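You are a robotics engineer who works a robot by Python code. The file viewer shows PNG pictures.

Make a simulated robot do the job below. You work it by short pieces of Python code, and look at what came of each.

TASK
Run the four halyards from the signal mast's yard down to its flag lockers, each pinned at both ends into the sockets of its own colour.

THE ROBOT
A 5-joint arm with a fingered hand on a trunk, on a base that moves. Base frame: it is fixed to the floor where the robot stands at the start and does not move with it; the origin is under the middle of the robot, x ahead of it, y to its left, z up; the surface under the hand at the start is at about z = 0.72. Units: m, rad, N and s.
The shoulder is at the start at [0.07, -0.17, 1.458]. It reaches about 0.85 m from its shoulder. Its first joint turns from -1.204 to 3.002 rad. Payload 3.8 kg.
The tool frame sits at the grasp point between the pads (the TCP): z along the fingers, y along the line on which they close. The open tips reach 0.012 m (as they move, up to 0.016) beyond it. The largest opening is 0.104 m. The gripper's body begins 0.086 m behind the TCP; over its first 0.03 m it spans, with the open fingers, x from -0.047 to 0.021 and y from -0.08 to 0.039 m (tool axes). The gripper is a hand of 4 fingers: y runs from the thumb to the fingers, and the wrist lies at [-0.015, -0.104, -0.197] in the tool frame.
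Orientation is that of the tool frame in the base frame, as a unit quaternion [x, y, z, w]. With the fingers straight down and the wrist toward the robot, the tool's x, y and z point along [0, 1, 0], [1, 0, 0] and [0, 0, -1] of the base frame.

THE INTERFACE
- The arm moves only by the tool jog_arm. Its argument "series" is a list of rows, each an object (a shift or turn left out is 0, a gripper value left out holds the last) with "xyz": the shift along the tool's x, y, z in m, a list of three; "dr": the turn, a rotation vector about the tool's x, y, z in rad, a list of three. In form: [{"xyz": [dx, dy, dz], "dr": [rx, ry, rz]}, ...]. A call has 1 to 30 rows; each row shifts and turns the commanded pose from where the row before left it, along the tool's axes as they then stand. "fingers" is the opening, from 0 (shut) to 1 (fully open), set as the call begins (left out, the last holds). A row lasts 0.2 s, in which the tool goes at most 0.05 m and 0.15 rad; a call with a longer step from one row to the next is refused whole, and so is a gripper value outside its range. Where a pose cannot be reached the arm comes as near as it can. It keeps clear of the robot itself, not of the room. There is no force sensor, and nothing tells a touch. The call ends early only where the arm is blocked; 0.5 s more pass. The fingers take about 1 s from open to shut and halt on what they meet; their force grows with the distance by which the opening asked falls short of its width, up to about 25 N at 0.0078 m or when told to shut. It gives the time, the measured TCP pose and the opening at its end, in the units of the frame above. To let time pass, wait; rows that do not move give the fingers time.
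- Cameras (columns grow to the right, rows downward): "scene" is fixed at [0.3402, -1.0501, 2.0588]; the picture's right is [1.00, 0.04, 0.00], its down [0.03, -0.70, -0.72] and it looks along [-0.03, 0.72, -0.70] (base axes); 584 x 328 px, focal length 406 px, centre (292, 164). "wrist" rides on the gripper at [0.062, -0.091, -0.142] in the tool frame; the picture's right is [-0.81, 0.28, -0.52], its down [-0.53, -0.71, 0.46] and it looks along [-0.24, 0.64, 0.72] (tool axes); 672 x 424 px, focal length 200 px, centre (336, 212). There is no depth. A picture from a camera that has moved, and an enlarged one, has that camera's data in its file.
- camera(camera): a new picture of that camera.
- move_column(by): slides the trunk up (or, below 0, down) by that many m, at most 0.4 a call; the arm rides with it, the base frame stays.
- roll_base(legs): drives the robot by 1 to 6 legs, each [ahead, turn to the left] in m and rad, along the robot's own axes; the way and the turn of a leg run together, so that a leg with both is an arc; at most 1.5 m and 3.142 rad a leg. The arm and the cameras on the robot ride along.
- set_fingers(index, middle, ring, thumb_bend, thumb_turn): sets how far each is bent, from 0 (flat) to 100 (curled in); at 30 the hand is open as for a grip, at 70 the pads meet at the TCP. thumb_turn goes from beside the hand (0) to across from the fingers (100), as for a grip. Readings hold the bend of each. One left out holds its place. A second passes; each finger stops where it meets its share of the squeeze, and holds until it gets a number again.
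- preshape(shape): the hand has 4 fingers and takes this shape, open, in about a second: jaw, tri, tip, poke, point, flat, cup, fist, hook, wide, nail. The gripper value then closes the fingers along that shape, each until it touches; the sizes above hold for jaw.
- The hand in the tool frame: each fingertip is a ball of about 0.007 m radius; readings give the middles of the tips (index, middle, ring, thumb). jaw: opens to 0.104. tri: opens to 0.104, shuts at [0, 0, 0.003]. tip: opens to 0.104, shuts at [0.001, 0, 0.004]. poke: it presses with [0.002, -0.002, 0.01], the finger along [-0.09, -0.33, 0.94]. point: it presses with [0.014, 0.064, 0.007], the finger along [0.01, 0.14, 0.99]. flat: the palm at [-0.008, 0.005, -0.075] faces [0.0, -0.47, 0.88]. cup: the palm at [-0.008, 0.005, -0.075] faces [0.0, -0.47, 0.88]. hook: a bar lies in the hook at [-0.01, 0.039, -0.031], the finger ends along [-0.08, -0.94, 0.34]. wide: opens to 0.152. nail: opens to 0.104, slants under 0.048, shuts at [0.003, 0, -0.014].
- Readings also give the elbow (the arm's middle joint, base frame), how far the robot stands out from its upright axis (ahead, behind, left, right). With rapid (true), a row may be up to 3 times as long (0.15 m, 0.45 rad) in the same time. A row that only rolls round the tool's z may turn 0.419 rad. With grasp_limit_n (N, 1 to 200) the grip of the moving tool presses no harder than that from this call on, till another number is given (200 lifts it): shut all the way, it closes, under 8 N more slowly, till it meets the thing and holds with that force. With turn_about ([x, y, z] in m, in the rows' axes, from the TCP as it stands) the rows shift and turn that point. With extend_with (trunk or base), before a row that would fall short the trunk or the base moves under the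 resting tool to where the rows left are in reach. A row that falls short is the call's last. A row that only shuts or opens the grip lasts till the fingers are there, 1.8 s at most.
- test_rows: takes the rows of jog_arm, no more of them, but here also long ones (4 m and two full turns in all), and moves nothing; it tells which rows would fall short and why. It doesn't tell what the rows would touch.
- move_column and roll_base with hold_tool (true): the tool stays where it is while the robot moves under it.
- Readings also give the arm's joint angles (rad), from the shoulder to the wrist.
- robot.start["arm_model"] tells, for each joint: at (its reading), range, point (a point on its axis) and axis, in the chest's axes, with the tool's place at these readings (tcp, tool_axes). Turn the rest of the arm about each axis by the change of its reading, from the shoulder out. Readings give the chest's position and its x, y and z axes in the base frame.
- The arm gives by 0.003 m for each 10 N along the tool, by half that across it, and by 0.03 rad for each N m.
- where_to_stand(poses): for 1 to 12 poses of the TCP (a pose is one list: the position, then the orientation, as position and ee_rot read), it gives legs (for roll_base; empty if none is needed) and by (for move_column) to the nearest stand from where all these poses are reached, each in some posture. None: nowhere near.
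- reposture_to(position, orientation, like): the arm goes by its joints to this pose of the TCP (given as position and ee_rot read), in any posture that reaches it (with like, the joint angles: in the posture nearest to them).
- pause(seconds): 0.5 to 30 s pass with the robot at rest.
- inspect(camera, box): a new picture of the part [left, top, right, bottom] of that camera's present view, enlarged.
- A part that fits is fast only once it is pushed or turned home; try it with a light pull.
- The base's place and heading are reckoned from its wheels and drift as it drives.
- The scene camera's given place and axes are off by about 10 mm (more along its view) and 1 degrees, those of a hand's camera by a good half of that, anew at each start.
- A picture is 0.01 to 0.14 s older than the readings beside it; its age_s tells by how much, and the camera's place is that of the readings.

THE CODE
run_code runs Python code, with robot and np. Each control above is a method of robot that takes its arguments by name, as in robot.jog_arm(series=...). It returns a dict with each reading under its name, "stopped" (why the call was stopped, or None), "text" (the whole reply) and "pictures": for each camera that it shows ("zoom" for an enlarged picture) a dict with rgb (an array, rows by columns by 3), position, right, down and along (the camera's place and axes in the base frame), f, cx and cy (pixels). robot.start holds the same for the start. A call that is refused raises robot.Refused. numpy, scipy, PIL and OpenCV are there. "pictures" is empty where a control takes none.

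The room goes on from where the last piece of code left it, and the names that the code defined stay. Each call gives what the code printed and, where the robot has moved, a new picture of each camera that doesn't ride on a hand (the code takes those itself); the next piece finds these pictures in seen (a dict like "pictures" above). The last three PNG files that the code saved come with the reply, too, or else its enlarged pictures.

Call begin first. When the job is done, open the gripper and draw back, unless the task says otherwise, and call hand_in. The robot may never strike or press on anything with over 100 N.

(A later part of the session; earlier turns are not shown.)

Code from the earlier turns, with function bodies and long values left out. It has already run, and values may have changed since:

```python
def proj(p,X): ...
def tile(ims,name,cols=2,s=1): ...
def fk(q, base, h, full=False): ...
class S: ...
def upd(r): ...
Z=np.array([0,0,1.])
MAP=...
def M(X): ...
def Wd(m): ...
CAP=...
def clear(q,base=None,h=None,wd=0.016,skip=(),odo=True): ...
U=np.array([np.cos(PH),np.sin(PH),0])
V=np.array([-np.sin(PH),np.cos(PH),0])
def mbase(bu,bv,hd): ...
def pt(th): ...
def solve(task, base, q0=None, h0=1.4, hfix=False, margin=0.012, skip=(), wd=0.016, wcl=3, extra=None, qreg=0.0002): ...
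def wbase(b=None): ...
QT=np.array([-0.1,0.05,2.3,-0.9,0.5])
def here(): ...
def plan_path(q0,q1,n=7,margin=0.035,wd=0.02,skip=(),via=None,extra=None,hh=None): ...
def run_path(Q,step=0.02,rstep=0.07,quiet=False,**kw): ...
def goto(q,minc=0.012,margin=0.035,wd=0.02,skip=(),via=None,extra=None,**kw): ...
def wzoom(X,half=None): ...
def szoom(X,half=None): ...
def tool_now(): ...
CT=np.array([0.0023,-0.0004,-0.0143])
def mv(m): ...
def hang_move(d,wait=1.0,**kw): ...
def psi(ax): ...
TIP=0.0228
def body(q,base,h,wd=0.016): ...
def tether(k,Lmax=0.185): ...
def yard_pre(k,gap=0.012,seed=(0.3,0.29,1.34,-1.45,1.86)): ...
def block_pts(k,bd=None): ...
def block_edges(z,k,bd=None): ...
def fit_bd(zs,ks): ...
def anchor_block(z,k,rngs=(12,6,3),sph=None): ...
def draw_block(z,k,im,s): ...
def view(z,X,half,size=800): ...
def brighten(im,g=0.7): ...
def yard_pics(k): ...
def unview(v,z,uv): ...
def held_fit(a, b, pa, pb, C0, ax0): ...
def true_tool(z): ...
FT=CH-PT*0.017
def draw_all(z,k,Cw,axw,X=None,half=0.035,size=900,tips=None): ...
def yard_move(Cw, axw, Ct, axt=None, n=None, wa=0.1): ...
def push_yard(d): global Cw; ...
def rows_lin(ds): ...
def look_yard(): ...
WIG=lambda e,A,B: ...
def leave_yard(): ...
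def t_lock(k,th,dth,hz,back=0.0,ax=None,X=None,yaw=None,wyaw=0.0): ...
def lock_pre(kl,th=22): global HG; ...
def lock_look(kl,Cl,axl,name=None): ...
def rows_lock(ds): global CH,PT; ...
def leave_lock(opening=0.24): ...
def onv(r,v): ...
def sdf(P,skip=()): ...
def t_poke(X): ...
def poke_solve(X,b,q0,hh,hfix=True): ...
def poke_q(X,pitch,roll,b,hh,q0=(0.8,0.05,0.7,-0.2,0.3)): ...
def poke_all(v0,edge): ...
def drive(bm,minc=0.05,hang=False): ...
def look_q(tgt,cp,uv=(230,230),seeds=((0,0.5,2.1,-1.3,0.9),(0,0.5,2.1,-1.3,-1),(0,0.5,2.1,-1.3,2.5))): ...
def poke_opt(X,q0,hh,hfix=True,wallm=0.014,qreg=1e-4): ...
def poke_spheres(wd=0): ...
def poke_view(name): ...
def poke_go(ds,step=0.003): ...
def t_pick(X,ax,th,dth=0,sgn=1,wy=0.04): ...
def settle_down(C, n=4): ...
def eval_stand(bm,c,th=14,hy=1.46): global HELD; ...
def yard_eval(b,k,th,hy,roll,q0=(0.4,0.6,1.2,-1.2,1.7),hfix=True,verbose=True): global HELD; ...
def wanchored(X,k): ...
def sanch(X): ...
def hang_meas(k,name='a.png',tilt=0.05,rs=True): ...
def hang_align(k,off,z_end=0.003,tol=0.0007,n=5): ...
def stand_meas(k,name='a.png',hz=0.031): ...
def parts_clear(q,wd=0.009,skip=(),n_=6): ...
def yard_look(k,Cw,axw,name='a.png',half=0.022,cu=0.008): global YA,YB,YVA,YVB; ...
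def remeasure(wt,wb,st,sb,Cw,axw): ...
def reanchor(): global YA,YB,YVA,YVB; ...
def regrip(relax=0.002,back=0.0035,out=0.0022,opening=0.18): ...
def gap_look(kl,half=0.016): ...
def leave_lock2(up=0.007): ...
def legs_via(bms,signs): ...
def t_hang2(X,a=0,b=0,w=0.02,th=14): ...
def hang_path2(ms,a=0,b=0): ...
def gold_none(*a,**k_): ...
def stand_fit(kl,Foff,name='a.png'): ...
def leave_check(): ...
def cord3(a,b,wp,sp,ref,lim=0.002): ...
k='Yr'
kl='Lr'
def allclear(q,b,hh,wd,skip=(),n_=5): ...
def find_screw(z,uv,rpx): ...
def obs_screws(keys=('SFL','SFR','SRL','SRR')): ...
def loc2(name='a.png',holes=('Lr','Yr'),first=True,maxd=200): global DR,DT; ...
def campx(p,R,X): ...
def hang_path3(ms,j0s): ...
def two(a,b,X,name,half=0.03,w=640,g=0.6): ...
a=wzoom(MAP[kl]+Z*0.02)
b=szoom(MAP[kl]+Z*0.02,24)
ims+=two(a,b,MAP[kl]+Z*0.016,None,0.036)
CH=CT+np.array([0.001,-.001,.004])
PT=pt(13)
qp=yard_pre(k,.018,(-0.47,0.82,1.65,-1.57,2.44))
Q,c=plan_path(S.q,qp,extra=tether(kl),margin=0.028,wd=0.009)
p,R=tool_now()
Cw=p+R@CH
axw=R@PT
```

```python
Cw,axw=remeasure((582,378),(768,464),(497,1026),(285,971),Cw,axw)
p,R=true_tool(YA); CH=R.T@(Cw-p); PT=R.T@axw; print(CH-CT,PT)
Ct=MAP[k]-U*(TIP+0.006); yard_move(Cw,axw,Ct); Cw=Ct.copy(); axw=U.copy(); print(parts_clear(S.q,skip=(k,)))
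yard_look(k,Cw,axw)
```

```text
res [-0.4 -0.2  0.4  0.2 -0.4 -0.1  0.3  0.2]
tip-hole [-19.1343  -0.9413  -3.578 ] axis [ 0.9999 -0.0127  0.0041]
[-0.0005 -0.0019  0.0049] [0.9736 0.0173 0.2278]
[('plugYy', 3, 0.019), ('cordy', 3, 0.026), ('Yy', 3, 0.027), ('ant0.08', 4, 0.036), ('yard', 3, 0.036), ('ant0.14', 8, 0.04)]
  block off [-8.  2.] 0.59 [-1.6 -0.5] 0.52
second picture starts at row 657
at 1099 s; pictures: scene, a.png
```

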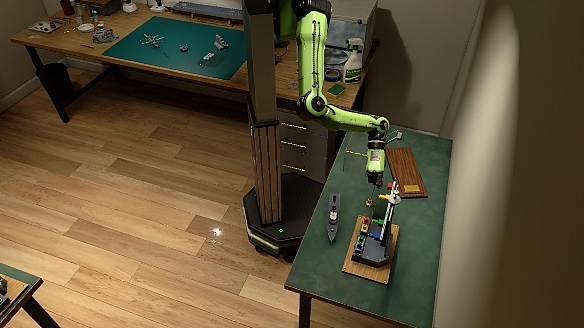

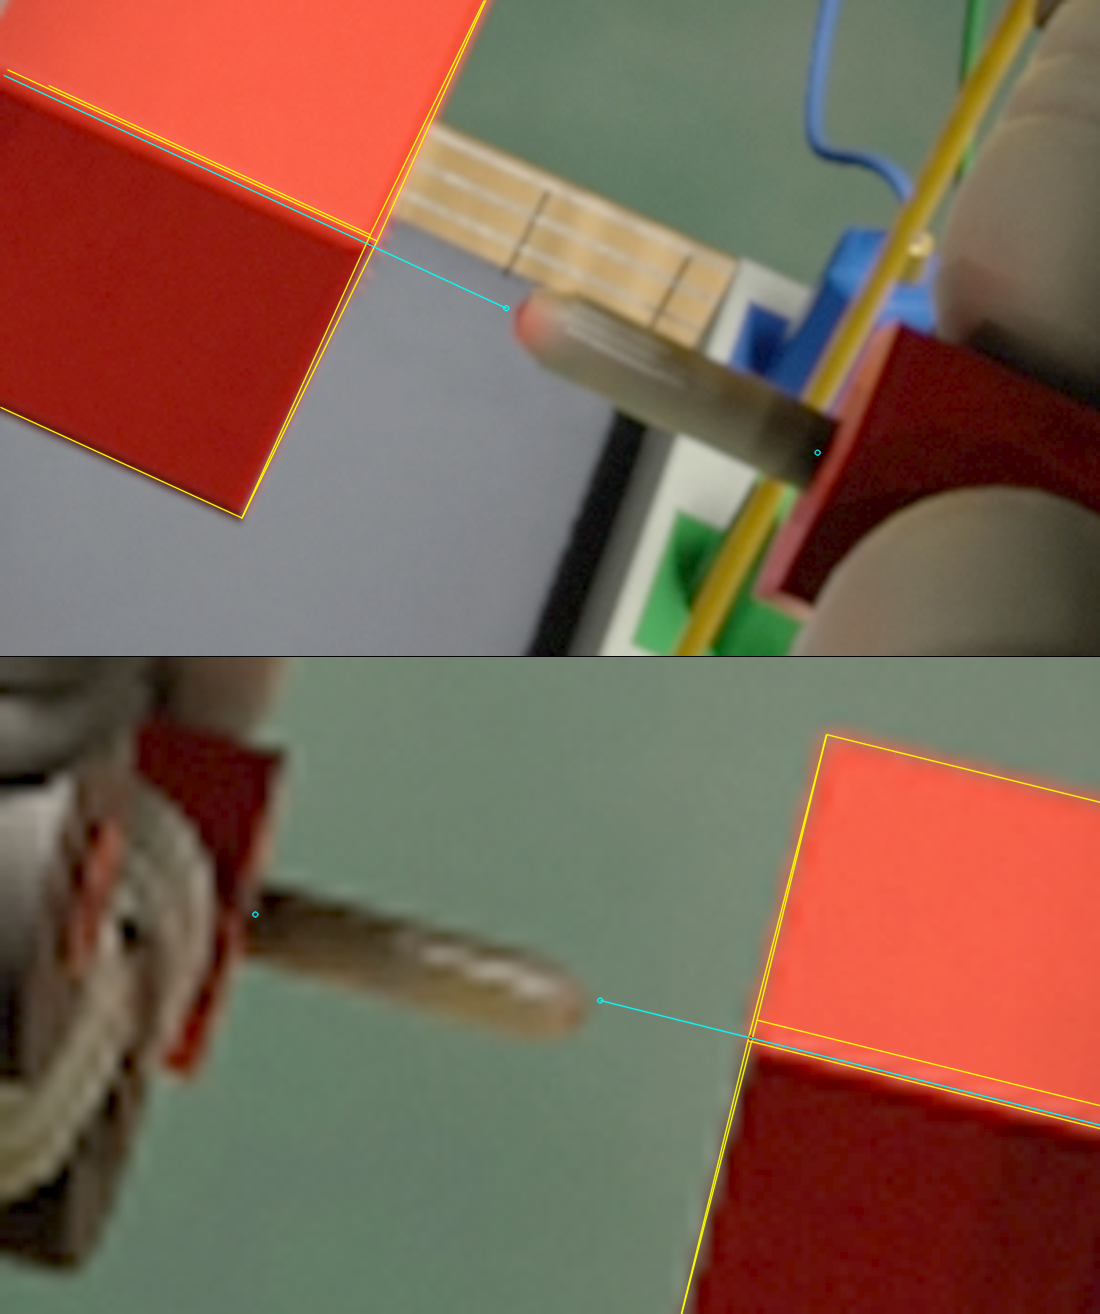

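```python
Cw,axw=remeasure((516,311),(823,455),(590,1011),(247,921),Cw,axw)
p,R=true_tool(YA); CH=R.T@(Cw-p); PT=R.T@axw; print(CH-CT,PT)
Ct=MAP[k]-U*(TIP+0.001); yard_move(Cw,axw,Ct); Cw=Ct.copy(); axw=U.copy()
yard_look(k,Cw,axw)
```

```text
res [-0.5 -0.2  0.3  0.2 -0.2 -0.1 -0.3  0. ]
tip-hole [-6.3373 -0.3961 -0.2923] axis [ 0.9999 -0.0098 -0.0033]
[-0.0006 -0.0016  0.0055] [0.9731 0.0245 0.2291]
  block off [ 1.4 -5.2] 0.42 [-1.6 -0.5] 0.54
second picture starts at row 657
at 1100 s; pictures: scene, a.png
```

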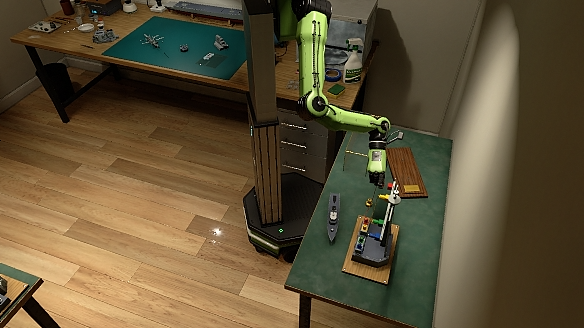

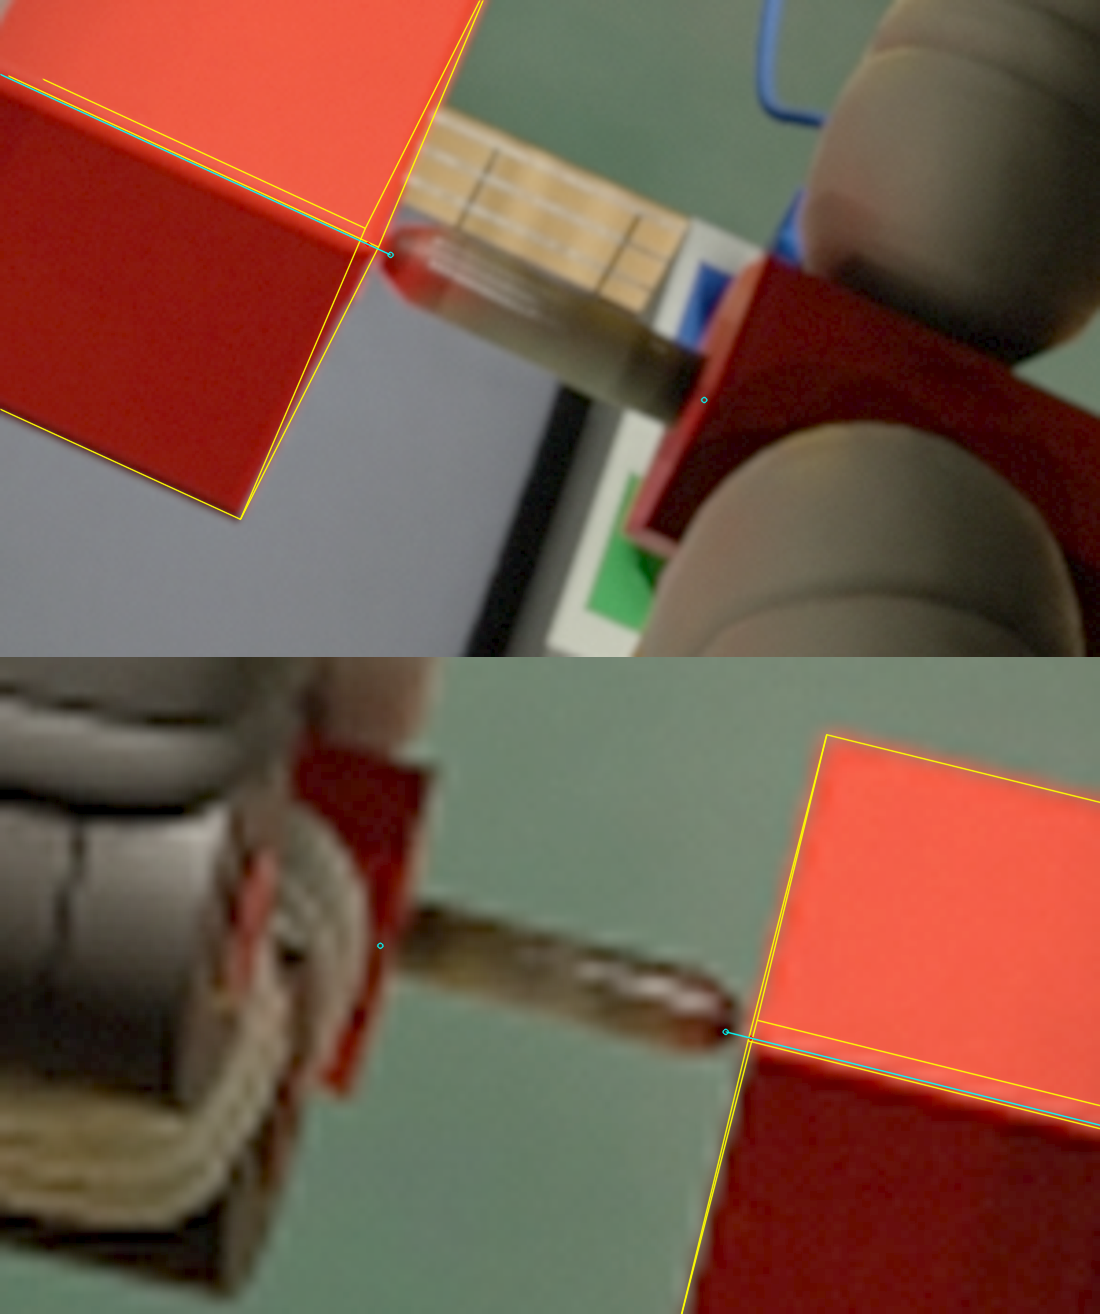

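```python
Cw,axw=remeasure((381,248),(688,390),(741,1024),(402,937),Cw,axw)
Ct=MAP[k]-U*(TIP-0.0035); yard_move(Cw,axw,Ct,n=3); Cw=Ct.copy(); axw=U.copy()
ims=look_yard(); ims+=push_yard(.004); tile(ims,'a.png'); print(parts_clear(S.q,skip=(k,)))
```

```text
res [-1.  -0.5  1.1  0.5  0.5  0.  -0.4  0.2]
tip-hole [-0.36    0.2763  0.3974] axis [1.     0.0006 0.0005]
  block off [ 0.4 -2.1] 0.27 [-1.6 -0.5] 0.51
[0.028  0.1161 0.9511] [-0.403  0.829  1.604 -1.573  2.363] 0.0049 [ 0.0024  0.0093 -0.0128  0.003  -0.0138 -0.015 ]
  block off [-3.8 -3.7] 0.37 [-1.4 -0.4] 0.49
cmd depth 7.5 [0.0307 0.1158 0.9517] 0.005 [ 0.0024  0.0093 -0.0128  0.003  -0.0138 -0.015 ]
[('Yy', 3, 0.019), ('plugYy', 3, 0.019), ('ant0.08', 4, 0.024), ('yard', 3, 0.025), ('cordy', 3, 0.028), ('ant0.14', 8, 0.029)]
at 1102 s; pictures: scene, a.png
```

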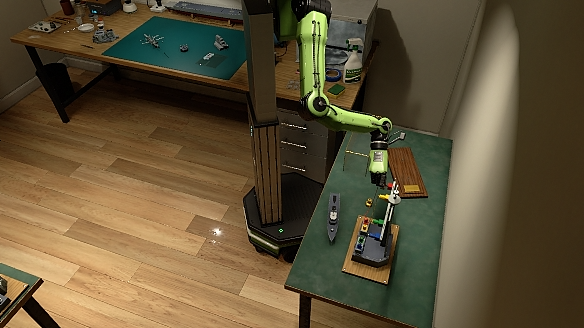

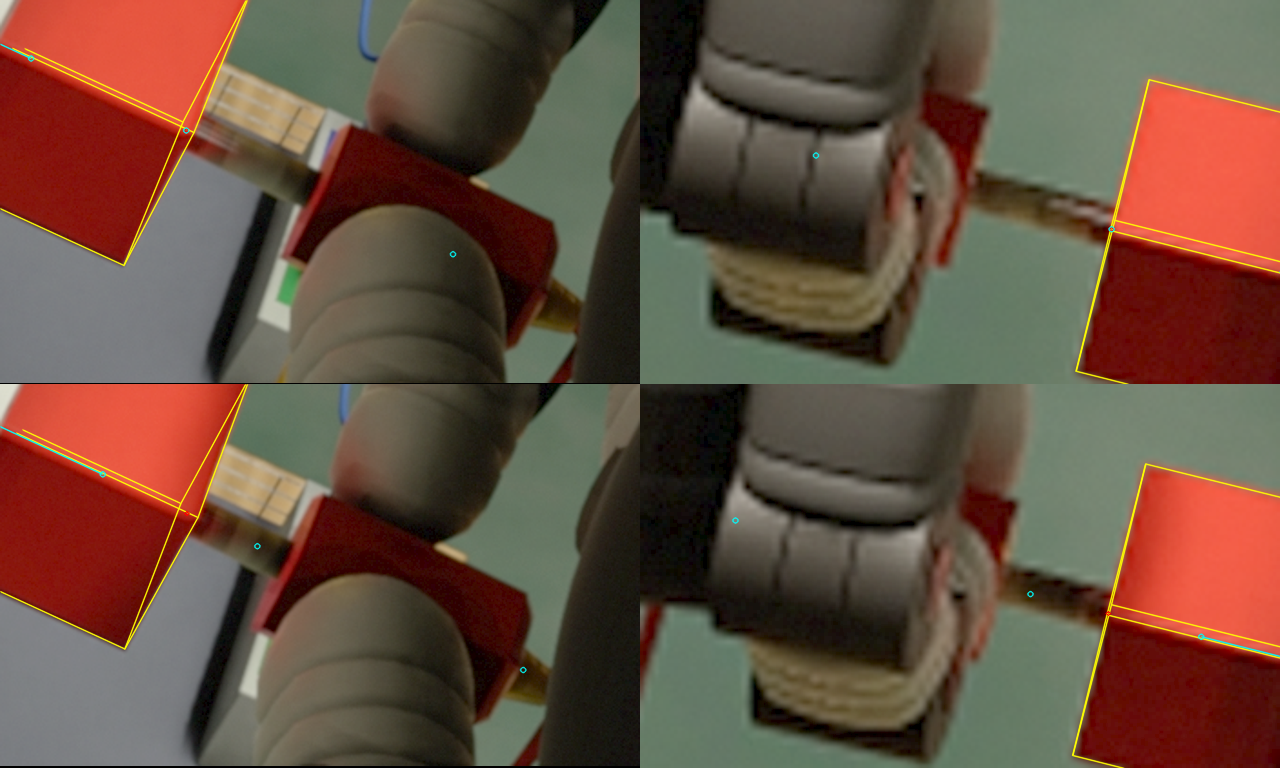

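```python
upd(robot.jog_arm(series=rows_lin([U*.0018-Z*0.0003-V*0.0001]*2+WIG(.001,V,Z)))); ims=look_yard(); tile(ims,'a.png')
print(parts_clear(S.q,wd=0.019))
```

```text
block off [ 0.6 -1.6] 0.18 [-1.1 -0.2] 0.22
[0.0348 0.1155 0.95  ] [-0.377  0.826  1.576 -1.562  2.344] 0.005 [ 0.0041  0.0094 -0.0131  0.003  -0.0138 -0.015 ]
[('Yr', 0, 0.009), ('Yy', 3, 0.014), ('plugYy', 3, 0.016), ('yard', 3, 0.021), ('ant0.08', 4, 0.021), ('ant0.14', 8, 0.025)]
at 1104 s; pictures: scene, a.png
```

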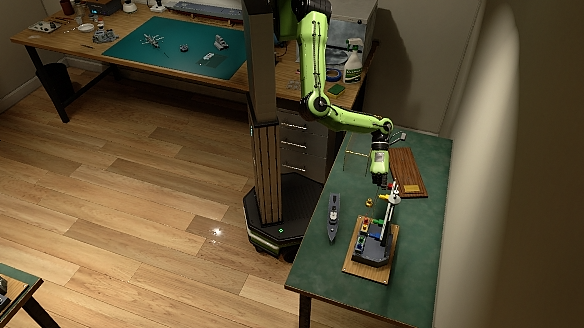

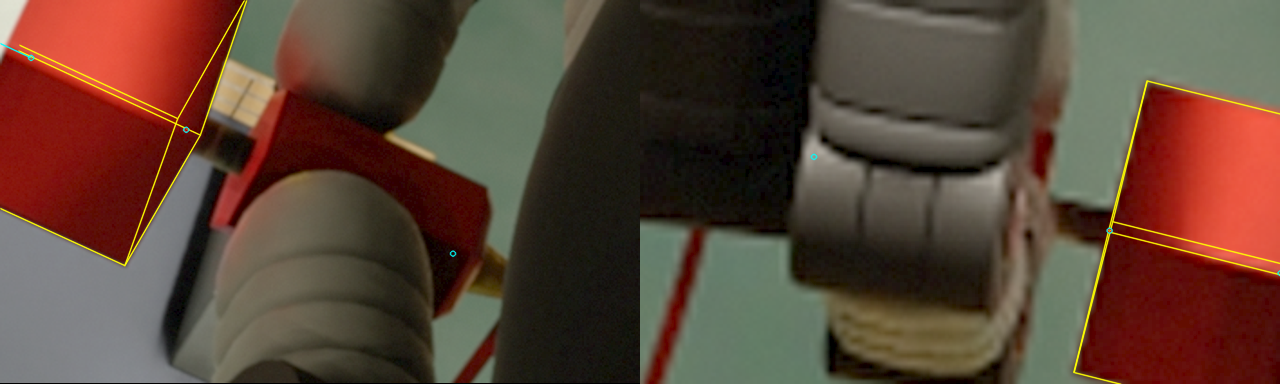

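```python
upd(robot.jog_arm(series=rows_lin([-U*0.0015]))); upd(robot.jog_arm(series=[{}]*3,fingers=0.18,grasp_limit_n=200))
ims=look_yard()
p,R=here(); wv=R[:,2]-U*(R[:,2]@U); wv/=np.linalg.norm(wv)
upd(robot.jog_arm(series=rows_lin([(wv*0.002-U*0.0055)/2]*2))); ims+=look_yard(); tile(ims,'a.png')
a,b=yard_pics(k); p,R=true_tool(a); Cs=MAP[k]-U*(TIP-0.0083); print('plug centre in tool - CT',R.T@(Cs-p)-CT, 'tips mid',S.tips[[0,3]].mean(0)-CT)
```

```text
block off [ 1.2 -5.9] 0.19 [-1.1 -0.1] 0.2
[0.0347 0.1178 0.9508] [-0.377  0.826  1.58  -1.564  2.344] 0.0189 [ 0.003   0.0173 -0.0132  0.0033 -0.0165 -0.015 ]
  block off [-0.3 -0.5] 0.42 [-1.5 -0.5] 0.53
[0.0304 0.1171 0.949 ] [-0.394  0.826  1.592 -1.566  2.356] 0.0189 [ 0.003   0.0173 -0.0132  0.0033 -0.0165 -0.015 ]
  block off [-0.3 -0.5] 0.44 [-1.5 -0.5] 0.53
plug centre in tool - CT [ 0.0037 -0.0008  0.0044] tips mid [0.0009 0.0008 0.0002]
at 1108 s; pictures: scene, a.png
```

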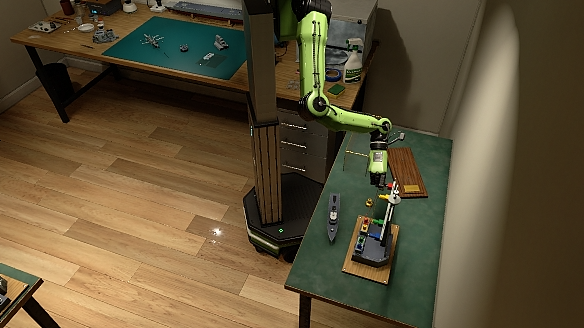

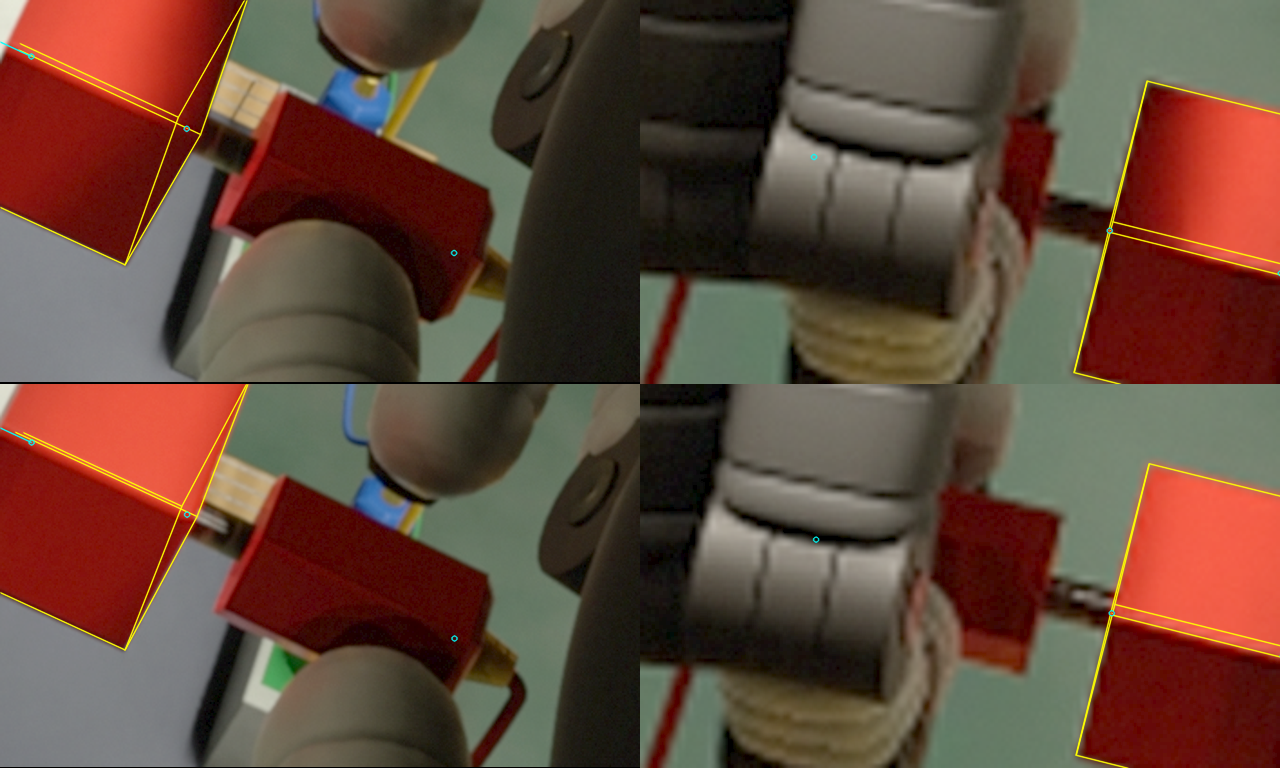

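```python
upd(robot.jog_arm(series=[{}]*4,fingers=0.0,grasp_limit_n=200)); ims=look_yard()
upd(robot.jog_arm(series=rows_lin([U*.002-wv*0.0005]*2))); ims+=look_yard(); tile(ims,'a.png')
```

```text
block off [-0.  -1.8] 0.37 [-1.5 -0.5] 0.52
[0.0302 0.1167 0.9489] [-0.394  0.826  1.59  -1.564  2.356] 0.0068 [ 0.0038  0.0095 -0.0146  0.003  -0.0131 -0.0147]
  block off [ 0.8 -1.3] 0.15 [-1.4 -0.4] 0.48
[0.0315 0.1164 0.9504] [-0.384  0.824  1.581 -1.564  2.347] 0.0066 [ 0.0033  0.0091 -0.0137  0.002  -0.0133 -0.0166]
at 1110 s; pictures: scene, a.png
```

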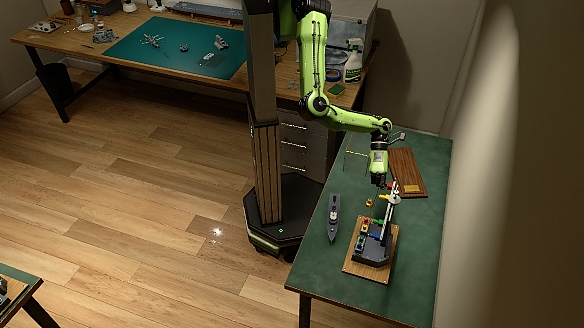

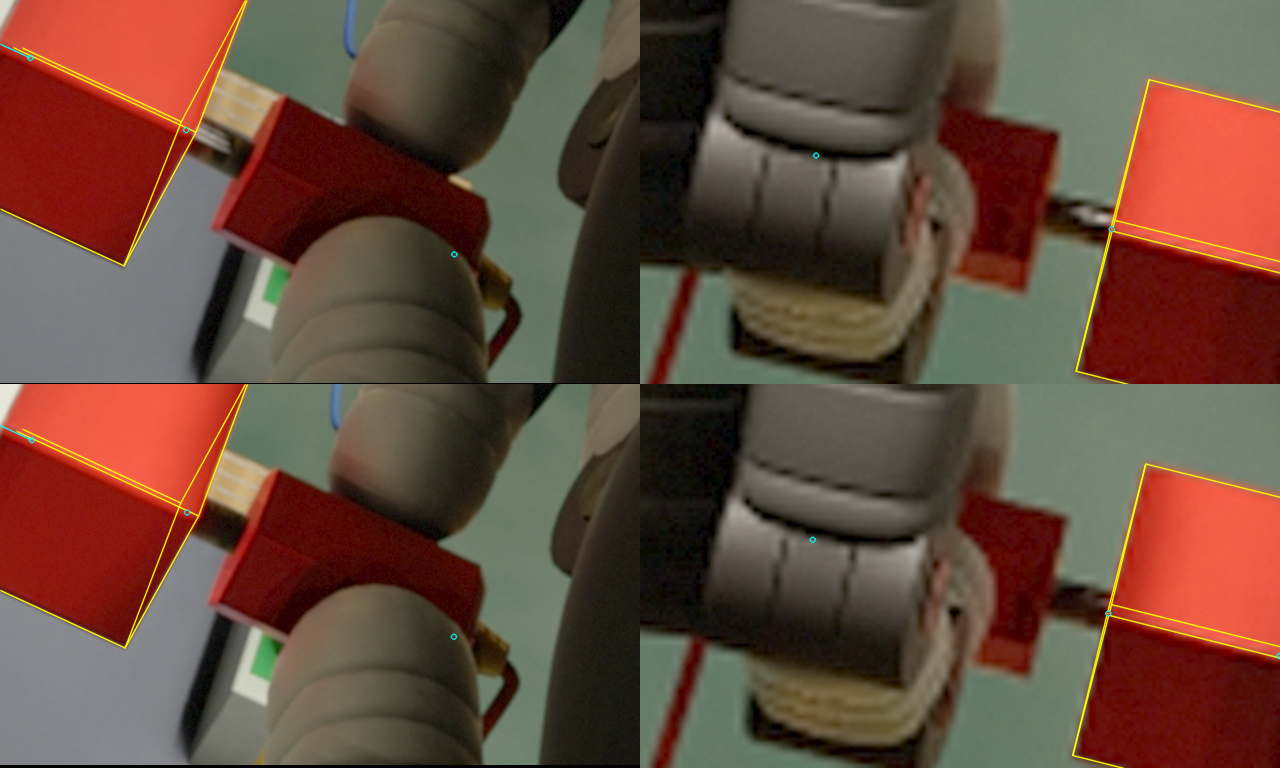

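```python
upd(robot.jog_arm(series=rows_lin([U*.0025]*2+WIG(.001,V,Z)))); ims=look_yard(); tile(ims,'a.png'); print(parts_clear(S.q))
```

```text
block off [-0.5 -3.5] 0.14 [-1.1 -0.1] 0.24
[0.0358 0.117  0.951 ] [-0.365  0.822  1.564 -1.557  2.335] 0.0052 [ 0.0032  0.0092 -0.0134  0.0017 -0.0119 -0.0148]
[('Yr', 0, 0.005), ('Yy', 3, 0.013), ('plugYy', 3, 0.017), ('yard', 3, 0.018), ('ant0.08', 4, 0.018), ('ant0.14', 8, 0.023)]
at 1113 s; pictures: scene, a.png
```

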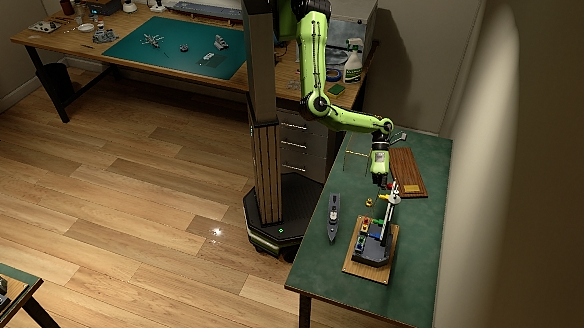

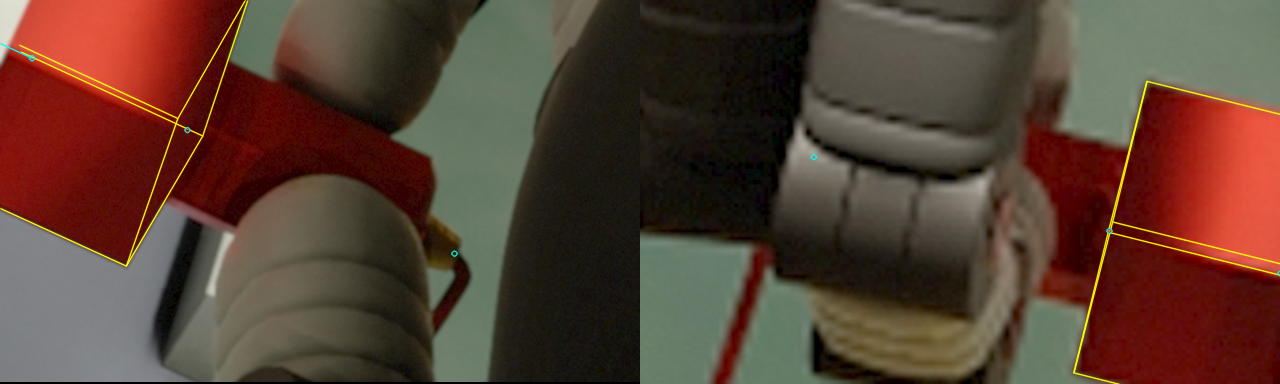

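```python
upd(robot.jog_arm(series=rows_lin([U*.002]+WIG(.001,V,Z)))); ims=look_yard()
upd(robot.jog_arm(series=rows_lin([-U*0.0024]*2)))
upd(robot.jog_arm(series=[{}]*3,fingers=0.19)); HELD=False; ims+=look_yard(); tile(ims,'a.png'); print(parts_clear(S.q,wd=0.02))
leave_check()
```

```text
block off [ 1.8 -6.2] 0.36 [-1.2 -0.1] 0.26
[0.036  0.117  0.9511] [-0.365  0.822  1.562 -1.553  2.332] 0.0047 [ 0.0032  0.0092 -0.0134  0.0017 -0.0119 -0.0148]
  block off [ 0.6 -4. ] 0.21 [-1.  -0.1] 0.29
[0.0354 0.1171 0.9506] [-0.377  0.824  1.573 -1.555  2.339] 0.0201 [ 0.0026  0.017  -0.0126  0.0021 -0.0176 -0.0149]
[('Yr', 0, 0.009), ('Yy', 3, 0.011), ('plugYy', 3, 0.014), ('yard', 3, 0.019), ('ant0.08', 3, 0.02), ('ant0.14', 8, 0.025)]
[-0.3805  0.8316  1.5929 -1.5782  2.3398] 0.0 [('Yr', 0, 0.009), ('Yy', 3, 0.016), ('plugYy', 3, 0.019), ('yard', 2, 0.02)]
[-0.3907  0.8411  1.6218 -1.6074  2.3451] 0.0 [('Yr', 8, 0.012), ('ant0.08', 4, 0.022), ('Yy', 2, 0.022), ('yard', 1, 0.023)]
[-0.4139  0.8532  1.6654 -1.6448  2.3597] 0.0 [('Yr', 8, 0.02), ('ant0.08', 3, 0.028), ('yard', 0, 0.031), ('Yy', 2, 0.031)]
[-0.4547  0.8633  1.7165 -1.6768  2.3885] 0.0 [('Yr', 8, 0.033), ('plugYy', 2, 0.038), ('ant0.08', 3, 0.041), ('Yy', 2, 0.042)]
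[-0.5187  0.8689  1.7737 -1.6948  2.4368] 0.0 [('plugYy', 2, 0.044), ('cordy', 2, 0.05), ('Yr', 8, 0.051), ('Yy', 2, 0.057)]
[-0.5822  0.8738  1.8279 -1.7082  2.4856] 0.0 [('plugYy', 2, 0.056), ('cordy', 2, 0.061), ('Yr', 0, 0.07), ('Yy', 2, 0.075)]
at 1117 s; pictures: scene, a.png
```

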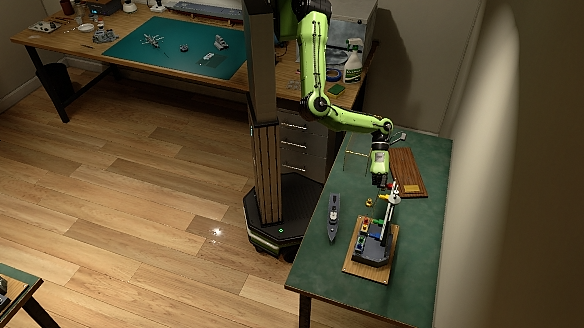

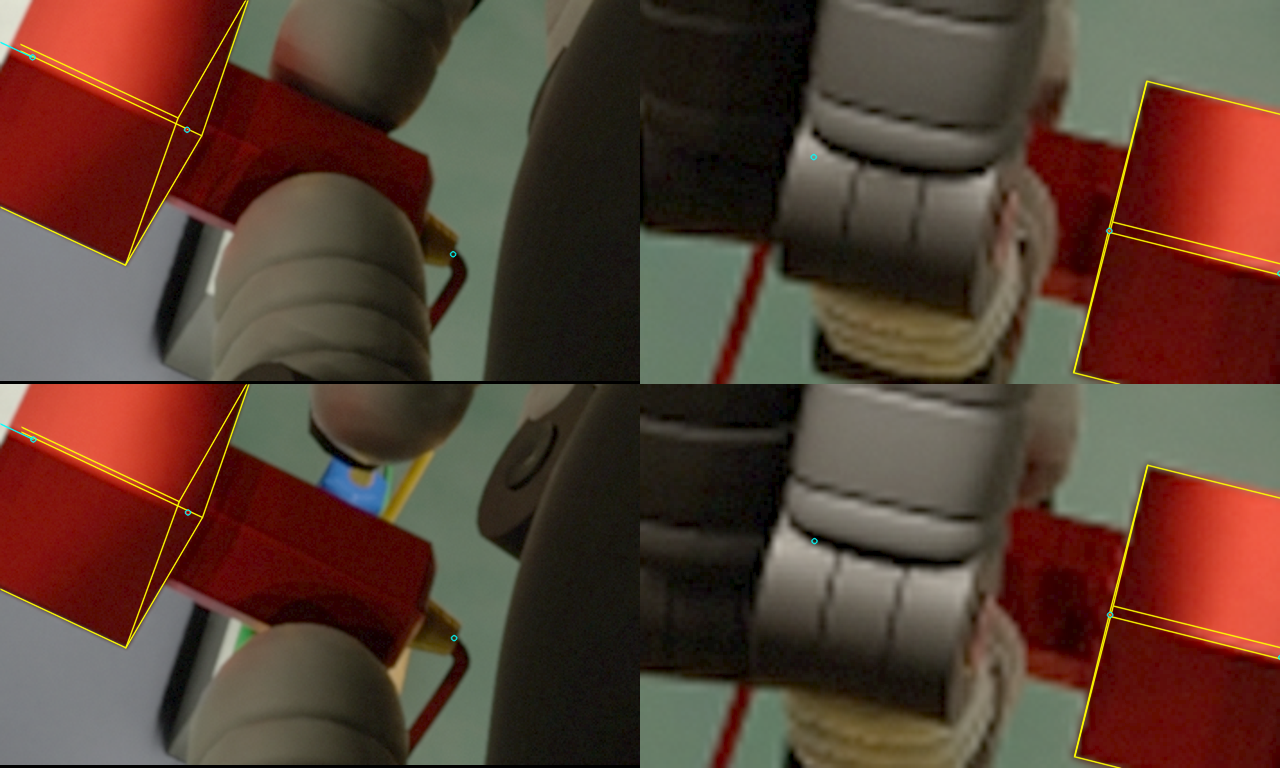

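```python
leave_yard(); upd(robot.pause(seconds=2))
CAP['plugYr']=([0.022,0.12,0.9595],[0.04,0.12,0.9595],0.007)
a=wzoom(MAP['Lr']+Z*0.02+V*0.015); b=szoom(MAP['Lr']+Z*0.02+V*0.015,20); c=szoom(MAP['Yr']-U*0.008,16); d=wzoom(MAP['Yr']-U*0.008)
tile([brighten(x['rgb'],0.7) for x in (a,b,c,d)],'a.png',cols=2,s=1.2)
print(proj(a,MAP['Lr'])*1.2,proj(b,MAP['Lr'])*1.2+[806,0])
```

```text
[408.5842 247.9679] [1124.2147  301.0999]
at 1121 s; pictures: scene, a.png
```

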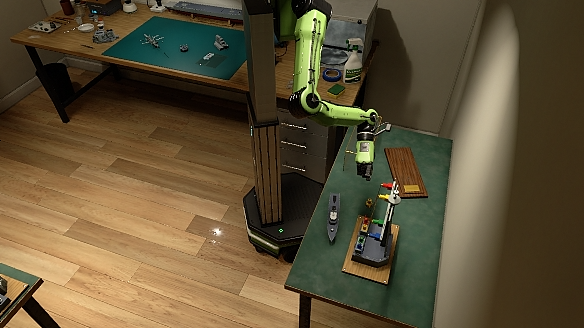

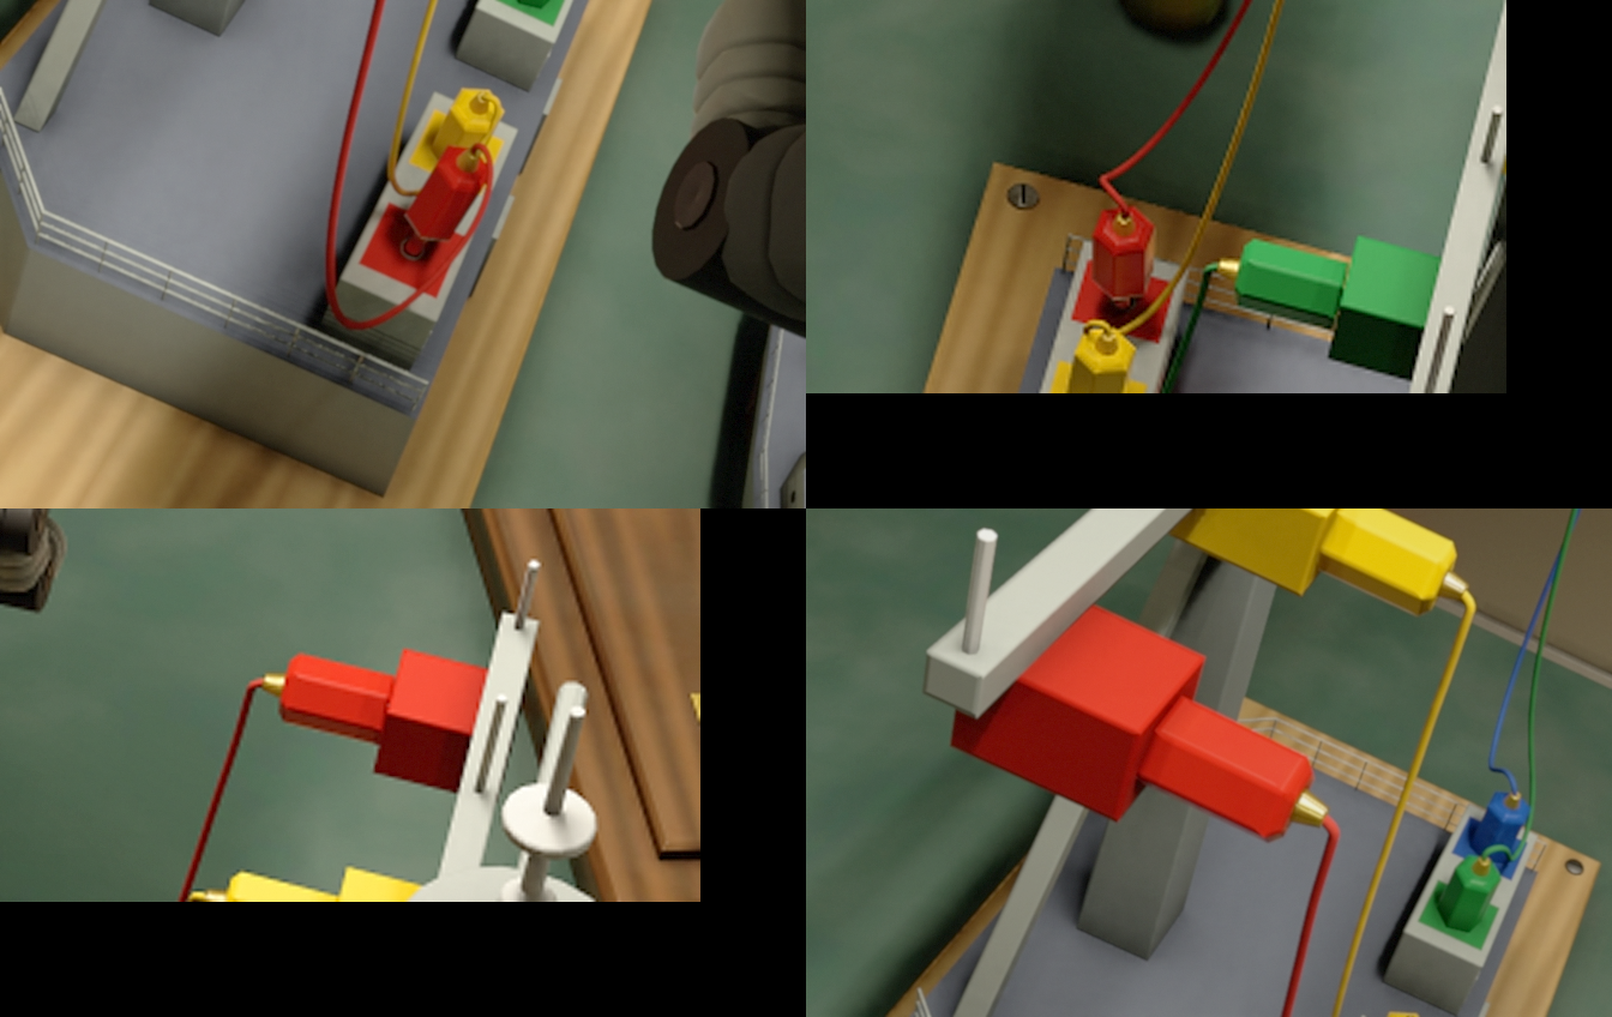

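```python
a3=dict(a); d=np.array([412,248])/1.2-proj(a,MAP['Lr']); a3['cx']+=d[0]; a3['cy']+=d[1]
b3=dict(b); b3['cx']+=0.9*b['f']/4837
wp=np.array([(472,153),(483,148),(490,175),(478,225),(450,265),(415,298),(385,318),(355,326),(335,300),(331,250),(345,150),(378,5)])/1.2
sp=np.array([(1124,216),(1122,205),(1110,190),(1103,180),(1115,172),(1150,145),(1190,100),(1220,55),(1247,3)])/1.2-[672,0]
cord3(a3,b3,wp,sp,MAP['Lr'])
CAP['cordr']=([0.019,0.12,0.955],[0.012,0.112,0.85],0.003)
HELD=False
for th in (22,28):
  for bm_ in [(-0.56,0.30,-5),(-0.56,0.34,-10),(-0.55,0.35,0),(-0.54,0.42,-18),(-0.56,0.25,3)]:
    b=mbase(*bm_); q,hh,e=solve(t_lock(kl,th,1,0.012),b,[0,0,1.3,-0.1,-1.3],h0=1.33,wcl=0); R=fk(q,b,hh)[1]; print(th,bm_,q,round(hh,3),round(e,4),'y at',round(psi(R[:,1])),allclear(q,b,hh,0.026,('lockL','lockR'),6))
```

```text
[393. 128.] [(0, [-3.0, -5.0, 35.0], 0.5), (59, [-3.0, 4.0, 48.0], 0.0)]
[402. 123.] [(10, [-5.0, -5.0, 38.0], 0.0), (55, [-4.0, 2.0, 47.0], 0.1)]
[408. 146.] [(26, [-8.0, -0.0, 37.0], 0.0), (47, [-8.0, 2.0, 40.0], 0.0)]
[398. 188.] [(36, [-11.0, 7.0, 30.0], 0.0)]
[375. 221.] [(24, [-9.0, 13.0, 20.0], 0.0), (48, [-9.0, 15.0, 24.0], 0.1)]
[346. 248.] [(1, [-5.0, 16.0, 9.0], 0.0), (57, [-5.0, 24.0, 22.0], 0.1)]
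[321. 265.] [(65, [-1.0, 32.0, 24.0], 0.0)]
[296. 272.] [(76, [4.0, 40.0, 31.0], 0.0)]
[279. 250.] [(94, [9.0, 48.0, 50.0], 0.1)]
[276. 208.] []
[288. 125.] []
[315.   4.] []
22 (-0.56, 0.3, -5) [ 0.0516 -0.0014  1.2871 -0.065  -1.3216] 1.32 0.0 y at 46 [('cordr', 20, 0.004), ('cordy', 19, 0.006), ('plugLy', 8, 0.007), ('boatmast', 27, 0.013), ('boatsup', 26, 0.015), ('railL', 1, 0.019)]
22 (-0.56, 0.34, -10) [ 0.1101 -0.0233  1.2453 -0.0821 -1.344 ] 1.312 0.0 y at 41 [('cordr', 20, 0.003), ('cordy', 19, 0.006), ('plugLy', 8, 0.009), ('boatsup', 26, 0.011), ('boatmast', 26, 0.018), ('railL', 2, 0.019)]
22 (-0.55, 0.35, 0) [-0.0134  0.1986  1.298  -0.0144 -1.1145] 1.327 0.0 y at 47 [('cordr', 20, 0.005), ('cordy', 19, 0.007), ('plugLy', 8, 0.007), ('boatmast', 27, 0.012), ('boatsup', 26, 0.016), ('railL', 1, 0.019)]
22 (-0.54, 0.42, -18) [ 0.1798 -0.0275  1.1935 -0.1001 -1.3482] 1.301 0.0 y at 33 [('cordr', 20, 0.001), ('cordy', 19, 0.005), ('boatsup', 26, 0.011), ('plugLy', 8, 0.012), ('railL', 2, 0.019), ('boat', 26, 0.025)]
22 (-0.56, 0.25, 3) [-0.0262  0.0574  1.3357 -0.0355 -1.2608] 1.329 0.0 y at 53 [('plugLy', 8, 0.005), ('cordy', 19, 0.007), ('cordr', 20, 0.008), ('boatmast', 27, 0.013), ('boatsup', 26, 0.019), ('railL', 1, 0.019)]
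28 (-0.56, 0.3, -5) [ 0.0701  0.0018  1.2801 -0.1507 -1.2479] 1.331 0.0 y at 44 [('cordy', 19, 0.003), ('cordr', 20, 0.005), ('plugLy', 8, 0.008), ('boatmast', 26, 0.017), ('railL', 1, 0.02), ('boatsup', 26, 0.025)]
28 (-0.56, 0.34, -10) [ 0.129  -0.0195  1.2375 -0.1673 -1.2703] 1.323 0.0 y at 40 [('cordy', 19, 0.003), ('cordr', 20, 0.005), ('plugLy', 8, 0.009), ('railL', 1, 0.02), ('boatmast', 26, 0.021), ('boatsup', 26, 0.023)]
28 (-0.55, 0.35, 0) [ 0.006   0.1946  1.2905 -0.1021 -1.0435] 1.339 0.0 y at 45 [('cordy', 19, 0.003), ('cordr', 20, 0.005), ('plugLy', 8, 0.008), ('boatmast', 26, 0.016), ('railL', 1, 0.02), ('boatsup', 26, 0.025)]
28 (-0.54, 0.42, -18) [ 0.1994 -0.0238  1.1841 -0.1842 -1.2748] 1.312 0.0 y at 32 [('cordy', 19, 0.002), ('cordr', 22, 0.003), ('plugLy', 8, 0.012), ('railL', 2, 0.02), ('boatsup', 26, 0.024), ('deck', 0, 0.03)]
28 (-0.56, 0.25, 3) [-0.0079  0.0586  1.3289 -0.1216 -1.1876] 1.341 0.0 y at 51 [('cordy', 19, 0.004), ('plugLy', 8, 0.006), ('cordr', 20, 0.007), ('boatmast', 26, 0.016), ('railL', 1, 0.02), ('boatsup', 26, 0.029)]
at 1121 s; pictures: none, as the robot has not moved
```

```python
Xr=MAP[kl]+mv([-0.001,-0.002,0.013])
for th in (24,28):
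  for bm_ in [(-0.56,0.32,-7),(-0.55,0.38,-14)]:
    b=mbase(*bm_); q,hh,e=solve(t_lock(kl,th,1,0.016),b,[0,0,1.3,-0.1,-1.3],h0=1.33,wcl=0); print(th,bm_,round(hh,3))
    for bk,dz in ((0.075,0.025),(0.055,0.004),(0.04,0),(0.025,0),(0.01,0),(0,0),(0,0.012)):
        q,_,e=solve(t_lock(kl,th,2,0,back=bk,X=Xr+Z*dz),b,q,h0=hh,hfix=True,wcl=0); R=fk(q,b,hh)[1]
        print('  ',bk,dz,q.round(2),round(e,4),'y',round(psi(R[:,1])),allclear(q,b,hh,0.027,('cordr','cordy'),5))
```

```text
24 (-0.56, 0.32, -7) 1.323
   0.075 0.025 [-0.12 -0.11  1.56 -0.19 -1.41] 0.0 y 45 [('boatmast', 12, 0.035), ('boatsup', 10, 0.06), ('lockL', 0, 0.061), ('railL', 0, 0.063), ('deck', 0, 0.071)]
   0.055 0.004 [-0.06 -0.07  1.43 -0.13 -1.37] 0.0 y 44 [('boatmast', 13, 0.028), ('lockL', 0, 0.035), ('railL', 0, 0.035), ('deck', 0, 0.043), ('boatsup', 13, 0.048)]
   0.04 0 [-0.02 -0.05  1.37 -0.11 -1.35] 0.0 y 44 [('lockL', 0, 0.022), ('railL', 0, 0.025), ('boatmast', 24, 0.032), ('deck', 0, 0.034), ('boatsup', 26, 0.041)]
   0.025 0 [ 0.02 -0.03  1.33 -0.11 -1.33] 0.0 y 44 [('lockL', 0, 0.013), ('railL', 0, 0.021), ('boatmast', 24, 0.026), ('boatsup', 26, 0.031), ('deck', 0, 0.031)]
   0.01 0 [ 0.06 -0.01  1.29 -0.1  -1.31] 0.0 y 43 [('lockL', 0, 0.006), ('plugLy', 8, 0.017), ('railL', 0, 0.021), ('boatsup', 26, 0.023), ('boatmast', 24, 0.023)]
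   0 0 [ 0.08  0.    1.26 -0.1  -1.29] 0.0 y 43 [('lockL', 0, 0.006), ('plugLy', 8, 0.008), ('boatmast', 26, 0.016), ('boatsup', 26, 0.018), ('railL', 2, 0.021)]
   0 0.012 [ 0.07  0.    1.32 -0.14 -1.3 ] 0.0 y 43 [('plugLy', 8, 0.008), ('lockL', 0, 0.018), ('boatmast', 26, 0.018), ('boatsup', 26, 0.027), ('railL', 2, 0.033)]
24 (-0.55, 0.38, -14) 1.314
   0.075 0.025 [-0.06 -0.13  1.53 -0.23 -1.43] 0.0 y 38 [('boatmast', 11, 0.042), ('lockL', 0, 0.062), ('boatsup', 10, 0.063), ('railL', 0, 0.063), ('deck', 0, 0.071)]
   0.055 0.004 [ 0.01 -0.09  1.39 -0.16 -1.39] 0.0 y 38 [('boatmast', 13, 0.034), ('lockL', 0, 0.035), ('railL', 0, 0.036), ('deck', 0, 0.044), ('boat', 26, 0.051)]
   0.04 0 [ 0.05 -0.07  1.33 -0.13 -1.37] 0.0 y 38 [('lockL', 0, 0.023), ('railL', 0, 0.026), ('deck', 0, 0.034), ('boatmast', 13, 0.038), ('boatsup', 26, 0.042)]
   0.025 0 [ 0.08 -0.05  1.29 -0.13 -1.35] 0.0 y 37 [('lockL', 0, 0.013), ('railL', 0, 0.021), ('boatsup', 26, 0.03), ('deck', 0, 0.031), ('boatmast', 24, 0.033)]
   0.01 0 [ 0.12 -0.03  1.25 -0.12 -1.33] 0.0 y 37 [('lockL', 0, 0.006), ('plugLy', 8, 0.02), ('boatsup', 26, 0.02), ('railL', 1, 0.021), ('boatmast', 24, 0.029)]
   0 0 [ 0.15 -0.02  1.21 -0.11 -1.32] 0.0 y 37 [('lockL', 0, 0.006), ('plugLy', 8, 0.01), ('boatsup', 26, 0.015), ('railL', 2, 0.021), ('boatmast', 26, 0.023)]
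   0 0.012 [ 0.14 -0.02  1.27 -0.16 -1.32] 0.0 y 37 [('plugLy', 8, 0.01), ('lockL', 0, 0.018), ('boatmast', 26, 0.025), ('boatsup', 26, 0.025), ('railL', 2, 0.033)]
28 (-0.56, 0.32, -7) 1.33
   0.075 0.025 [-0.11 -0.1   1.56 -0.26 -1.36] 0.0 y 44 [('boatmast', 12, 0.037), ('boatsup', 10, 0.06), ('lockL', 0, 0.061), ('railL', 0, 0.063), ('deck', 0, 0.071)]
   0.055 0.004 [-0.04 -0.07  1.43 -0.19 -1.32] 0.0 y 44 [('boatmast', 13, 0.03), ('lockL', 0, 0.035), ('railL', 0, 0.035), ('deck', 0, 0.043), ('boatsup', 12, 0.05)]
   0.04 0 [-0.   -0.05  1.37 -0.17 -1.3 ] 0.0 y 43 [('lockL', 0, 0.022), ('railL', 0, 0.025), ('deck', 0, 0.034), ('boatmast', 13, 0.036), ('boatsup', 26, 0.047)]
   0.025 0 [ 0.03 -0.03  1.33 -0.17 -1.28] 0.0 y 43 [('lockL', 0, 0.013), ('railL', 0, 0.021), ('deck', 0, 0.031), ('boatmast', 24, 0.032), ('plugLy', 8, 0.033)]
   0.01 0 [ 0.07 -0.01  1.29 -0.16 -1.26] 0.0 y 42 [('lockL', 0, 0.006), ('plugLy', 8, 0.018), ('railL', 0, 0.021), ('boatmast', 26, 0.027), ('boatsup', 26, 0.03)]
   0 0 [ 0.09  0.    1.26 -0.16 -1.24] 0.0 y 42 [('lockL', 0, 0.006), ('plugLy', 8, 0.008), ('boatmast', 26, 0.018), ('railL', 2, 0.021), ('boatsup', 26, 0.026)]
   0 0.012 [ 0.08  0.    1.32 -0.2  -1.24] 0.0 y 42 [('plugLy', 8, 0.008), ('lockL', 0, 0.018), ('boatmast', 26, 0.023), ('railL', 1, 0.033), ('boatsup', 26, 0.036)]
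28 (-0.55, 0.38, -14) 1.321
   0.075 0.025 [-0.04 -0.12  1.53 -0.29 -1.38] 0.0 y 38 [('boatmast', 11, 0.043), ('lockL', 0, 0.062), ('railL', 0, 0.063), ('boatsup', 10, 0.064), ('deck', 0, 0.071)]
   0.055 0.004 [ 0.02 -0.09  1.39 -0.22 -1.34] 0.0 y 37 [('lockL', 0, 0.036), ('boatmast', 13, 0.036), ('railL', 0, 0.036), ('deck', 0, 0.044), ('boatsup', 12, 0.054)]
   0.04 0 [ 0.06 -0.07  1.33 -0.2  -1.32] 0.0 y 37 [('lockL', 0, 0.023), ('railL', 0, 0.026), ('deck', 0, 0.035), ('boatmast', 13, 0.04), ('boatsup', 26, 0.048)]
   0.025 0 [ 0.1  -0.05  1.29 -0.19 -1.3 ] 0.0 y 37 [('lockL', 0, 0.013), ('railL', 0, 0.021), ('deck', 0, 0.031), ('plugLy', 8, 0.035), ('boatsup', 26, 0.037)]
   0.01 0 [ 0.14 -0.03  1.24 -0.18 -1.28] 0.0 y 36 [('lockL', 0, 0.006), ('plugLy', 8, 0.02), ('railL', 1, 0.021), ('boatsup', 26, 0.029), ('deck', 0, 0.031)]
   0 0 [ 0.16 -0.02  1.21 -0.17 -1.27] 0.0 y 36 [('lockL', 0, 0.006), ('plugLy', 8, 0.01), ('railL', 2, 0.021), ('boatsup', 26, 0.024), ('boatmast', 26, 0.026)]
   0 0.012 [ 0.15 -0.02  1.27 -0.22 -1.27] 0.0 y 36 [('plugLy', 8, 0.011), ('lockL', 0, 0.018), ('boatmast', 26, 0.029), ('railL', 2, 0.033), ('boatsup', 26, 0.034)]
at 1121 s; pictures: none, as the robot has not moved
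```

```python
goto(QT,wd=0.021,minc=0.04,margin=0.05)
drive([-0.555,0.35,-10])
for cp in ([-0.22,0.12,1.08],[-0.2,0.18,1.1],[-0.22,0.18,1.06]):
    q=look_q(Wd([0.02,0.04,0.8]),Wd(cp)); p,R=fk(q,wbase(),S.h); print(q,clear(q,wd=0.022),M(p))
```

```text
path (0.0432, 'plugYr', 0)
at [0.0282 0.6355 1.1766] q err [ 0.007 -0.005 -0.015 -0.001 -0.008] h 1.4612 w 0.0201
[[0.0, 0.549], [-0.145, 0.0], [0.0, -1.292]] (0.1882, 'mtop', 18) 
[ -0.5566   0.3539 -10.3687]
[-0.0816  0.1885  1.8719 -0.7918 -0.3221] (0.0949, 'plugYy', 4) [-0.0892  0.019   1.0084]
[ 0.048  -0.1105  1.876  -1.055  -1.367 ] (0.0817, 'plugYr', 2) [-0.0465  0.1068  1.0338]
[-0.0632 -0.13    1.8534 -0.8198 -1.4553] (0.0768, 'plugYr', 2) [-0.0597  0.1123  1.0121]
at 1136 s; pictures: scene
```

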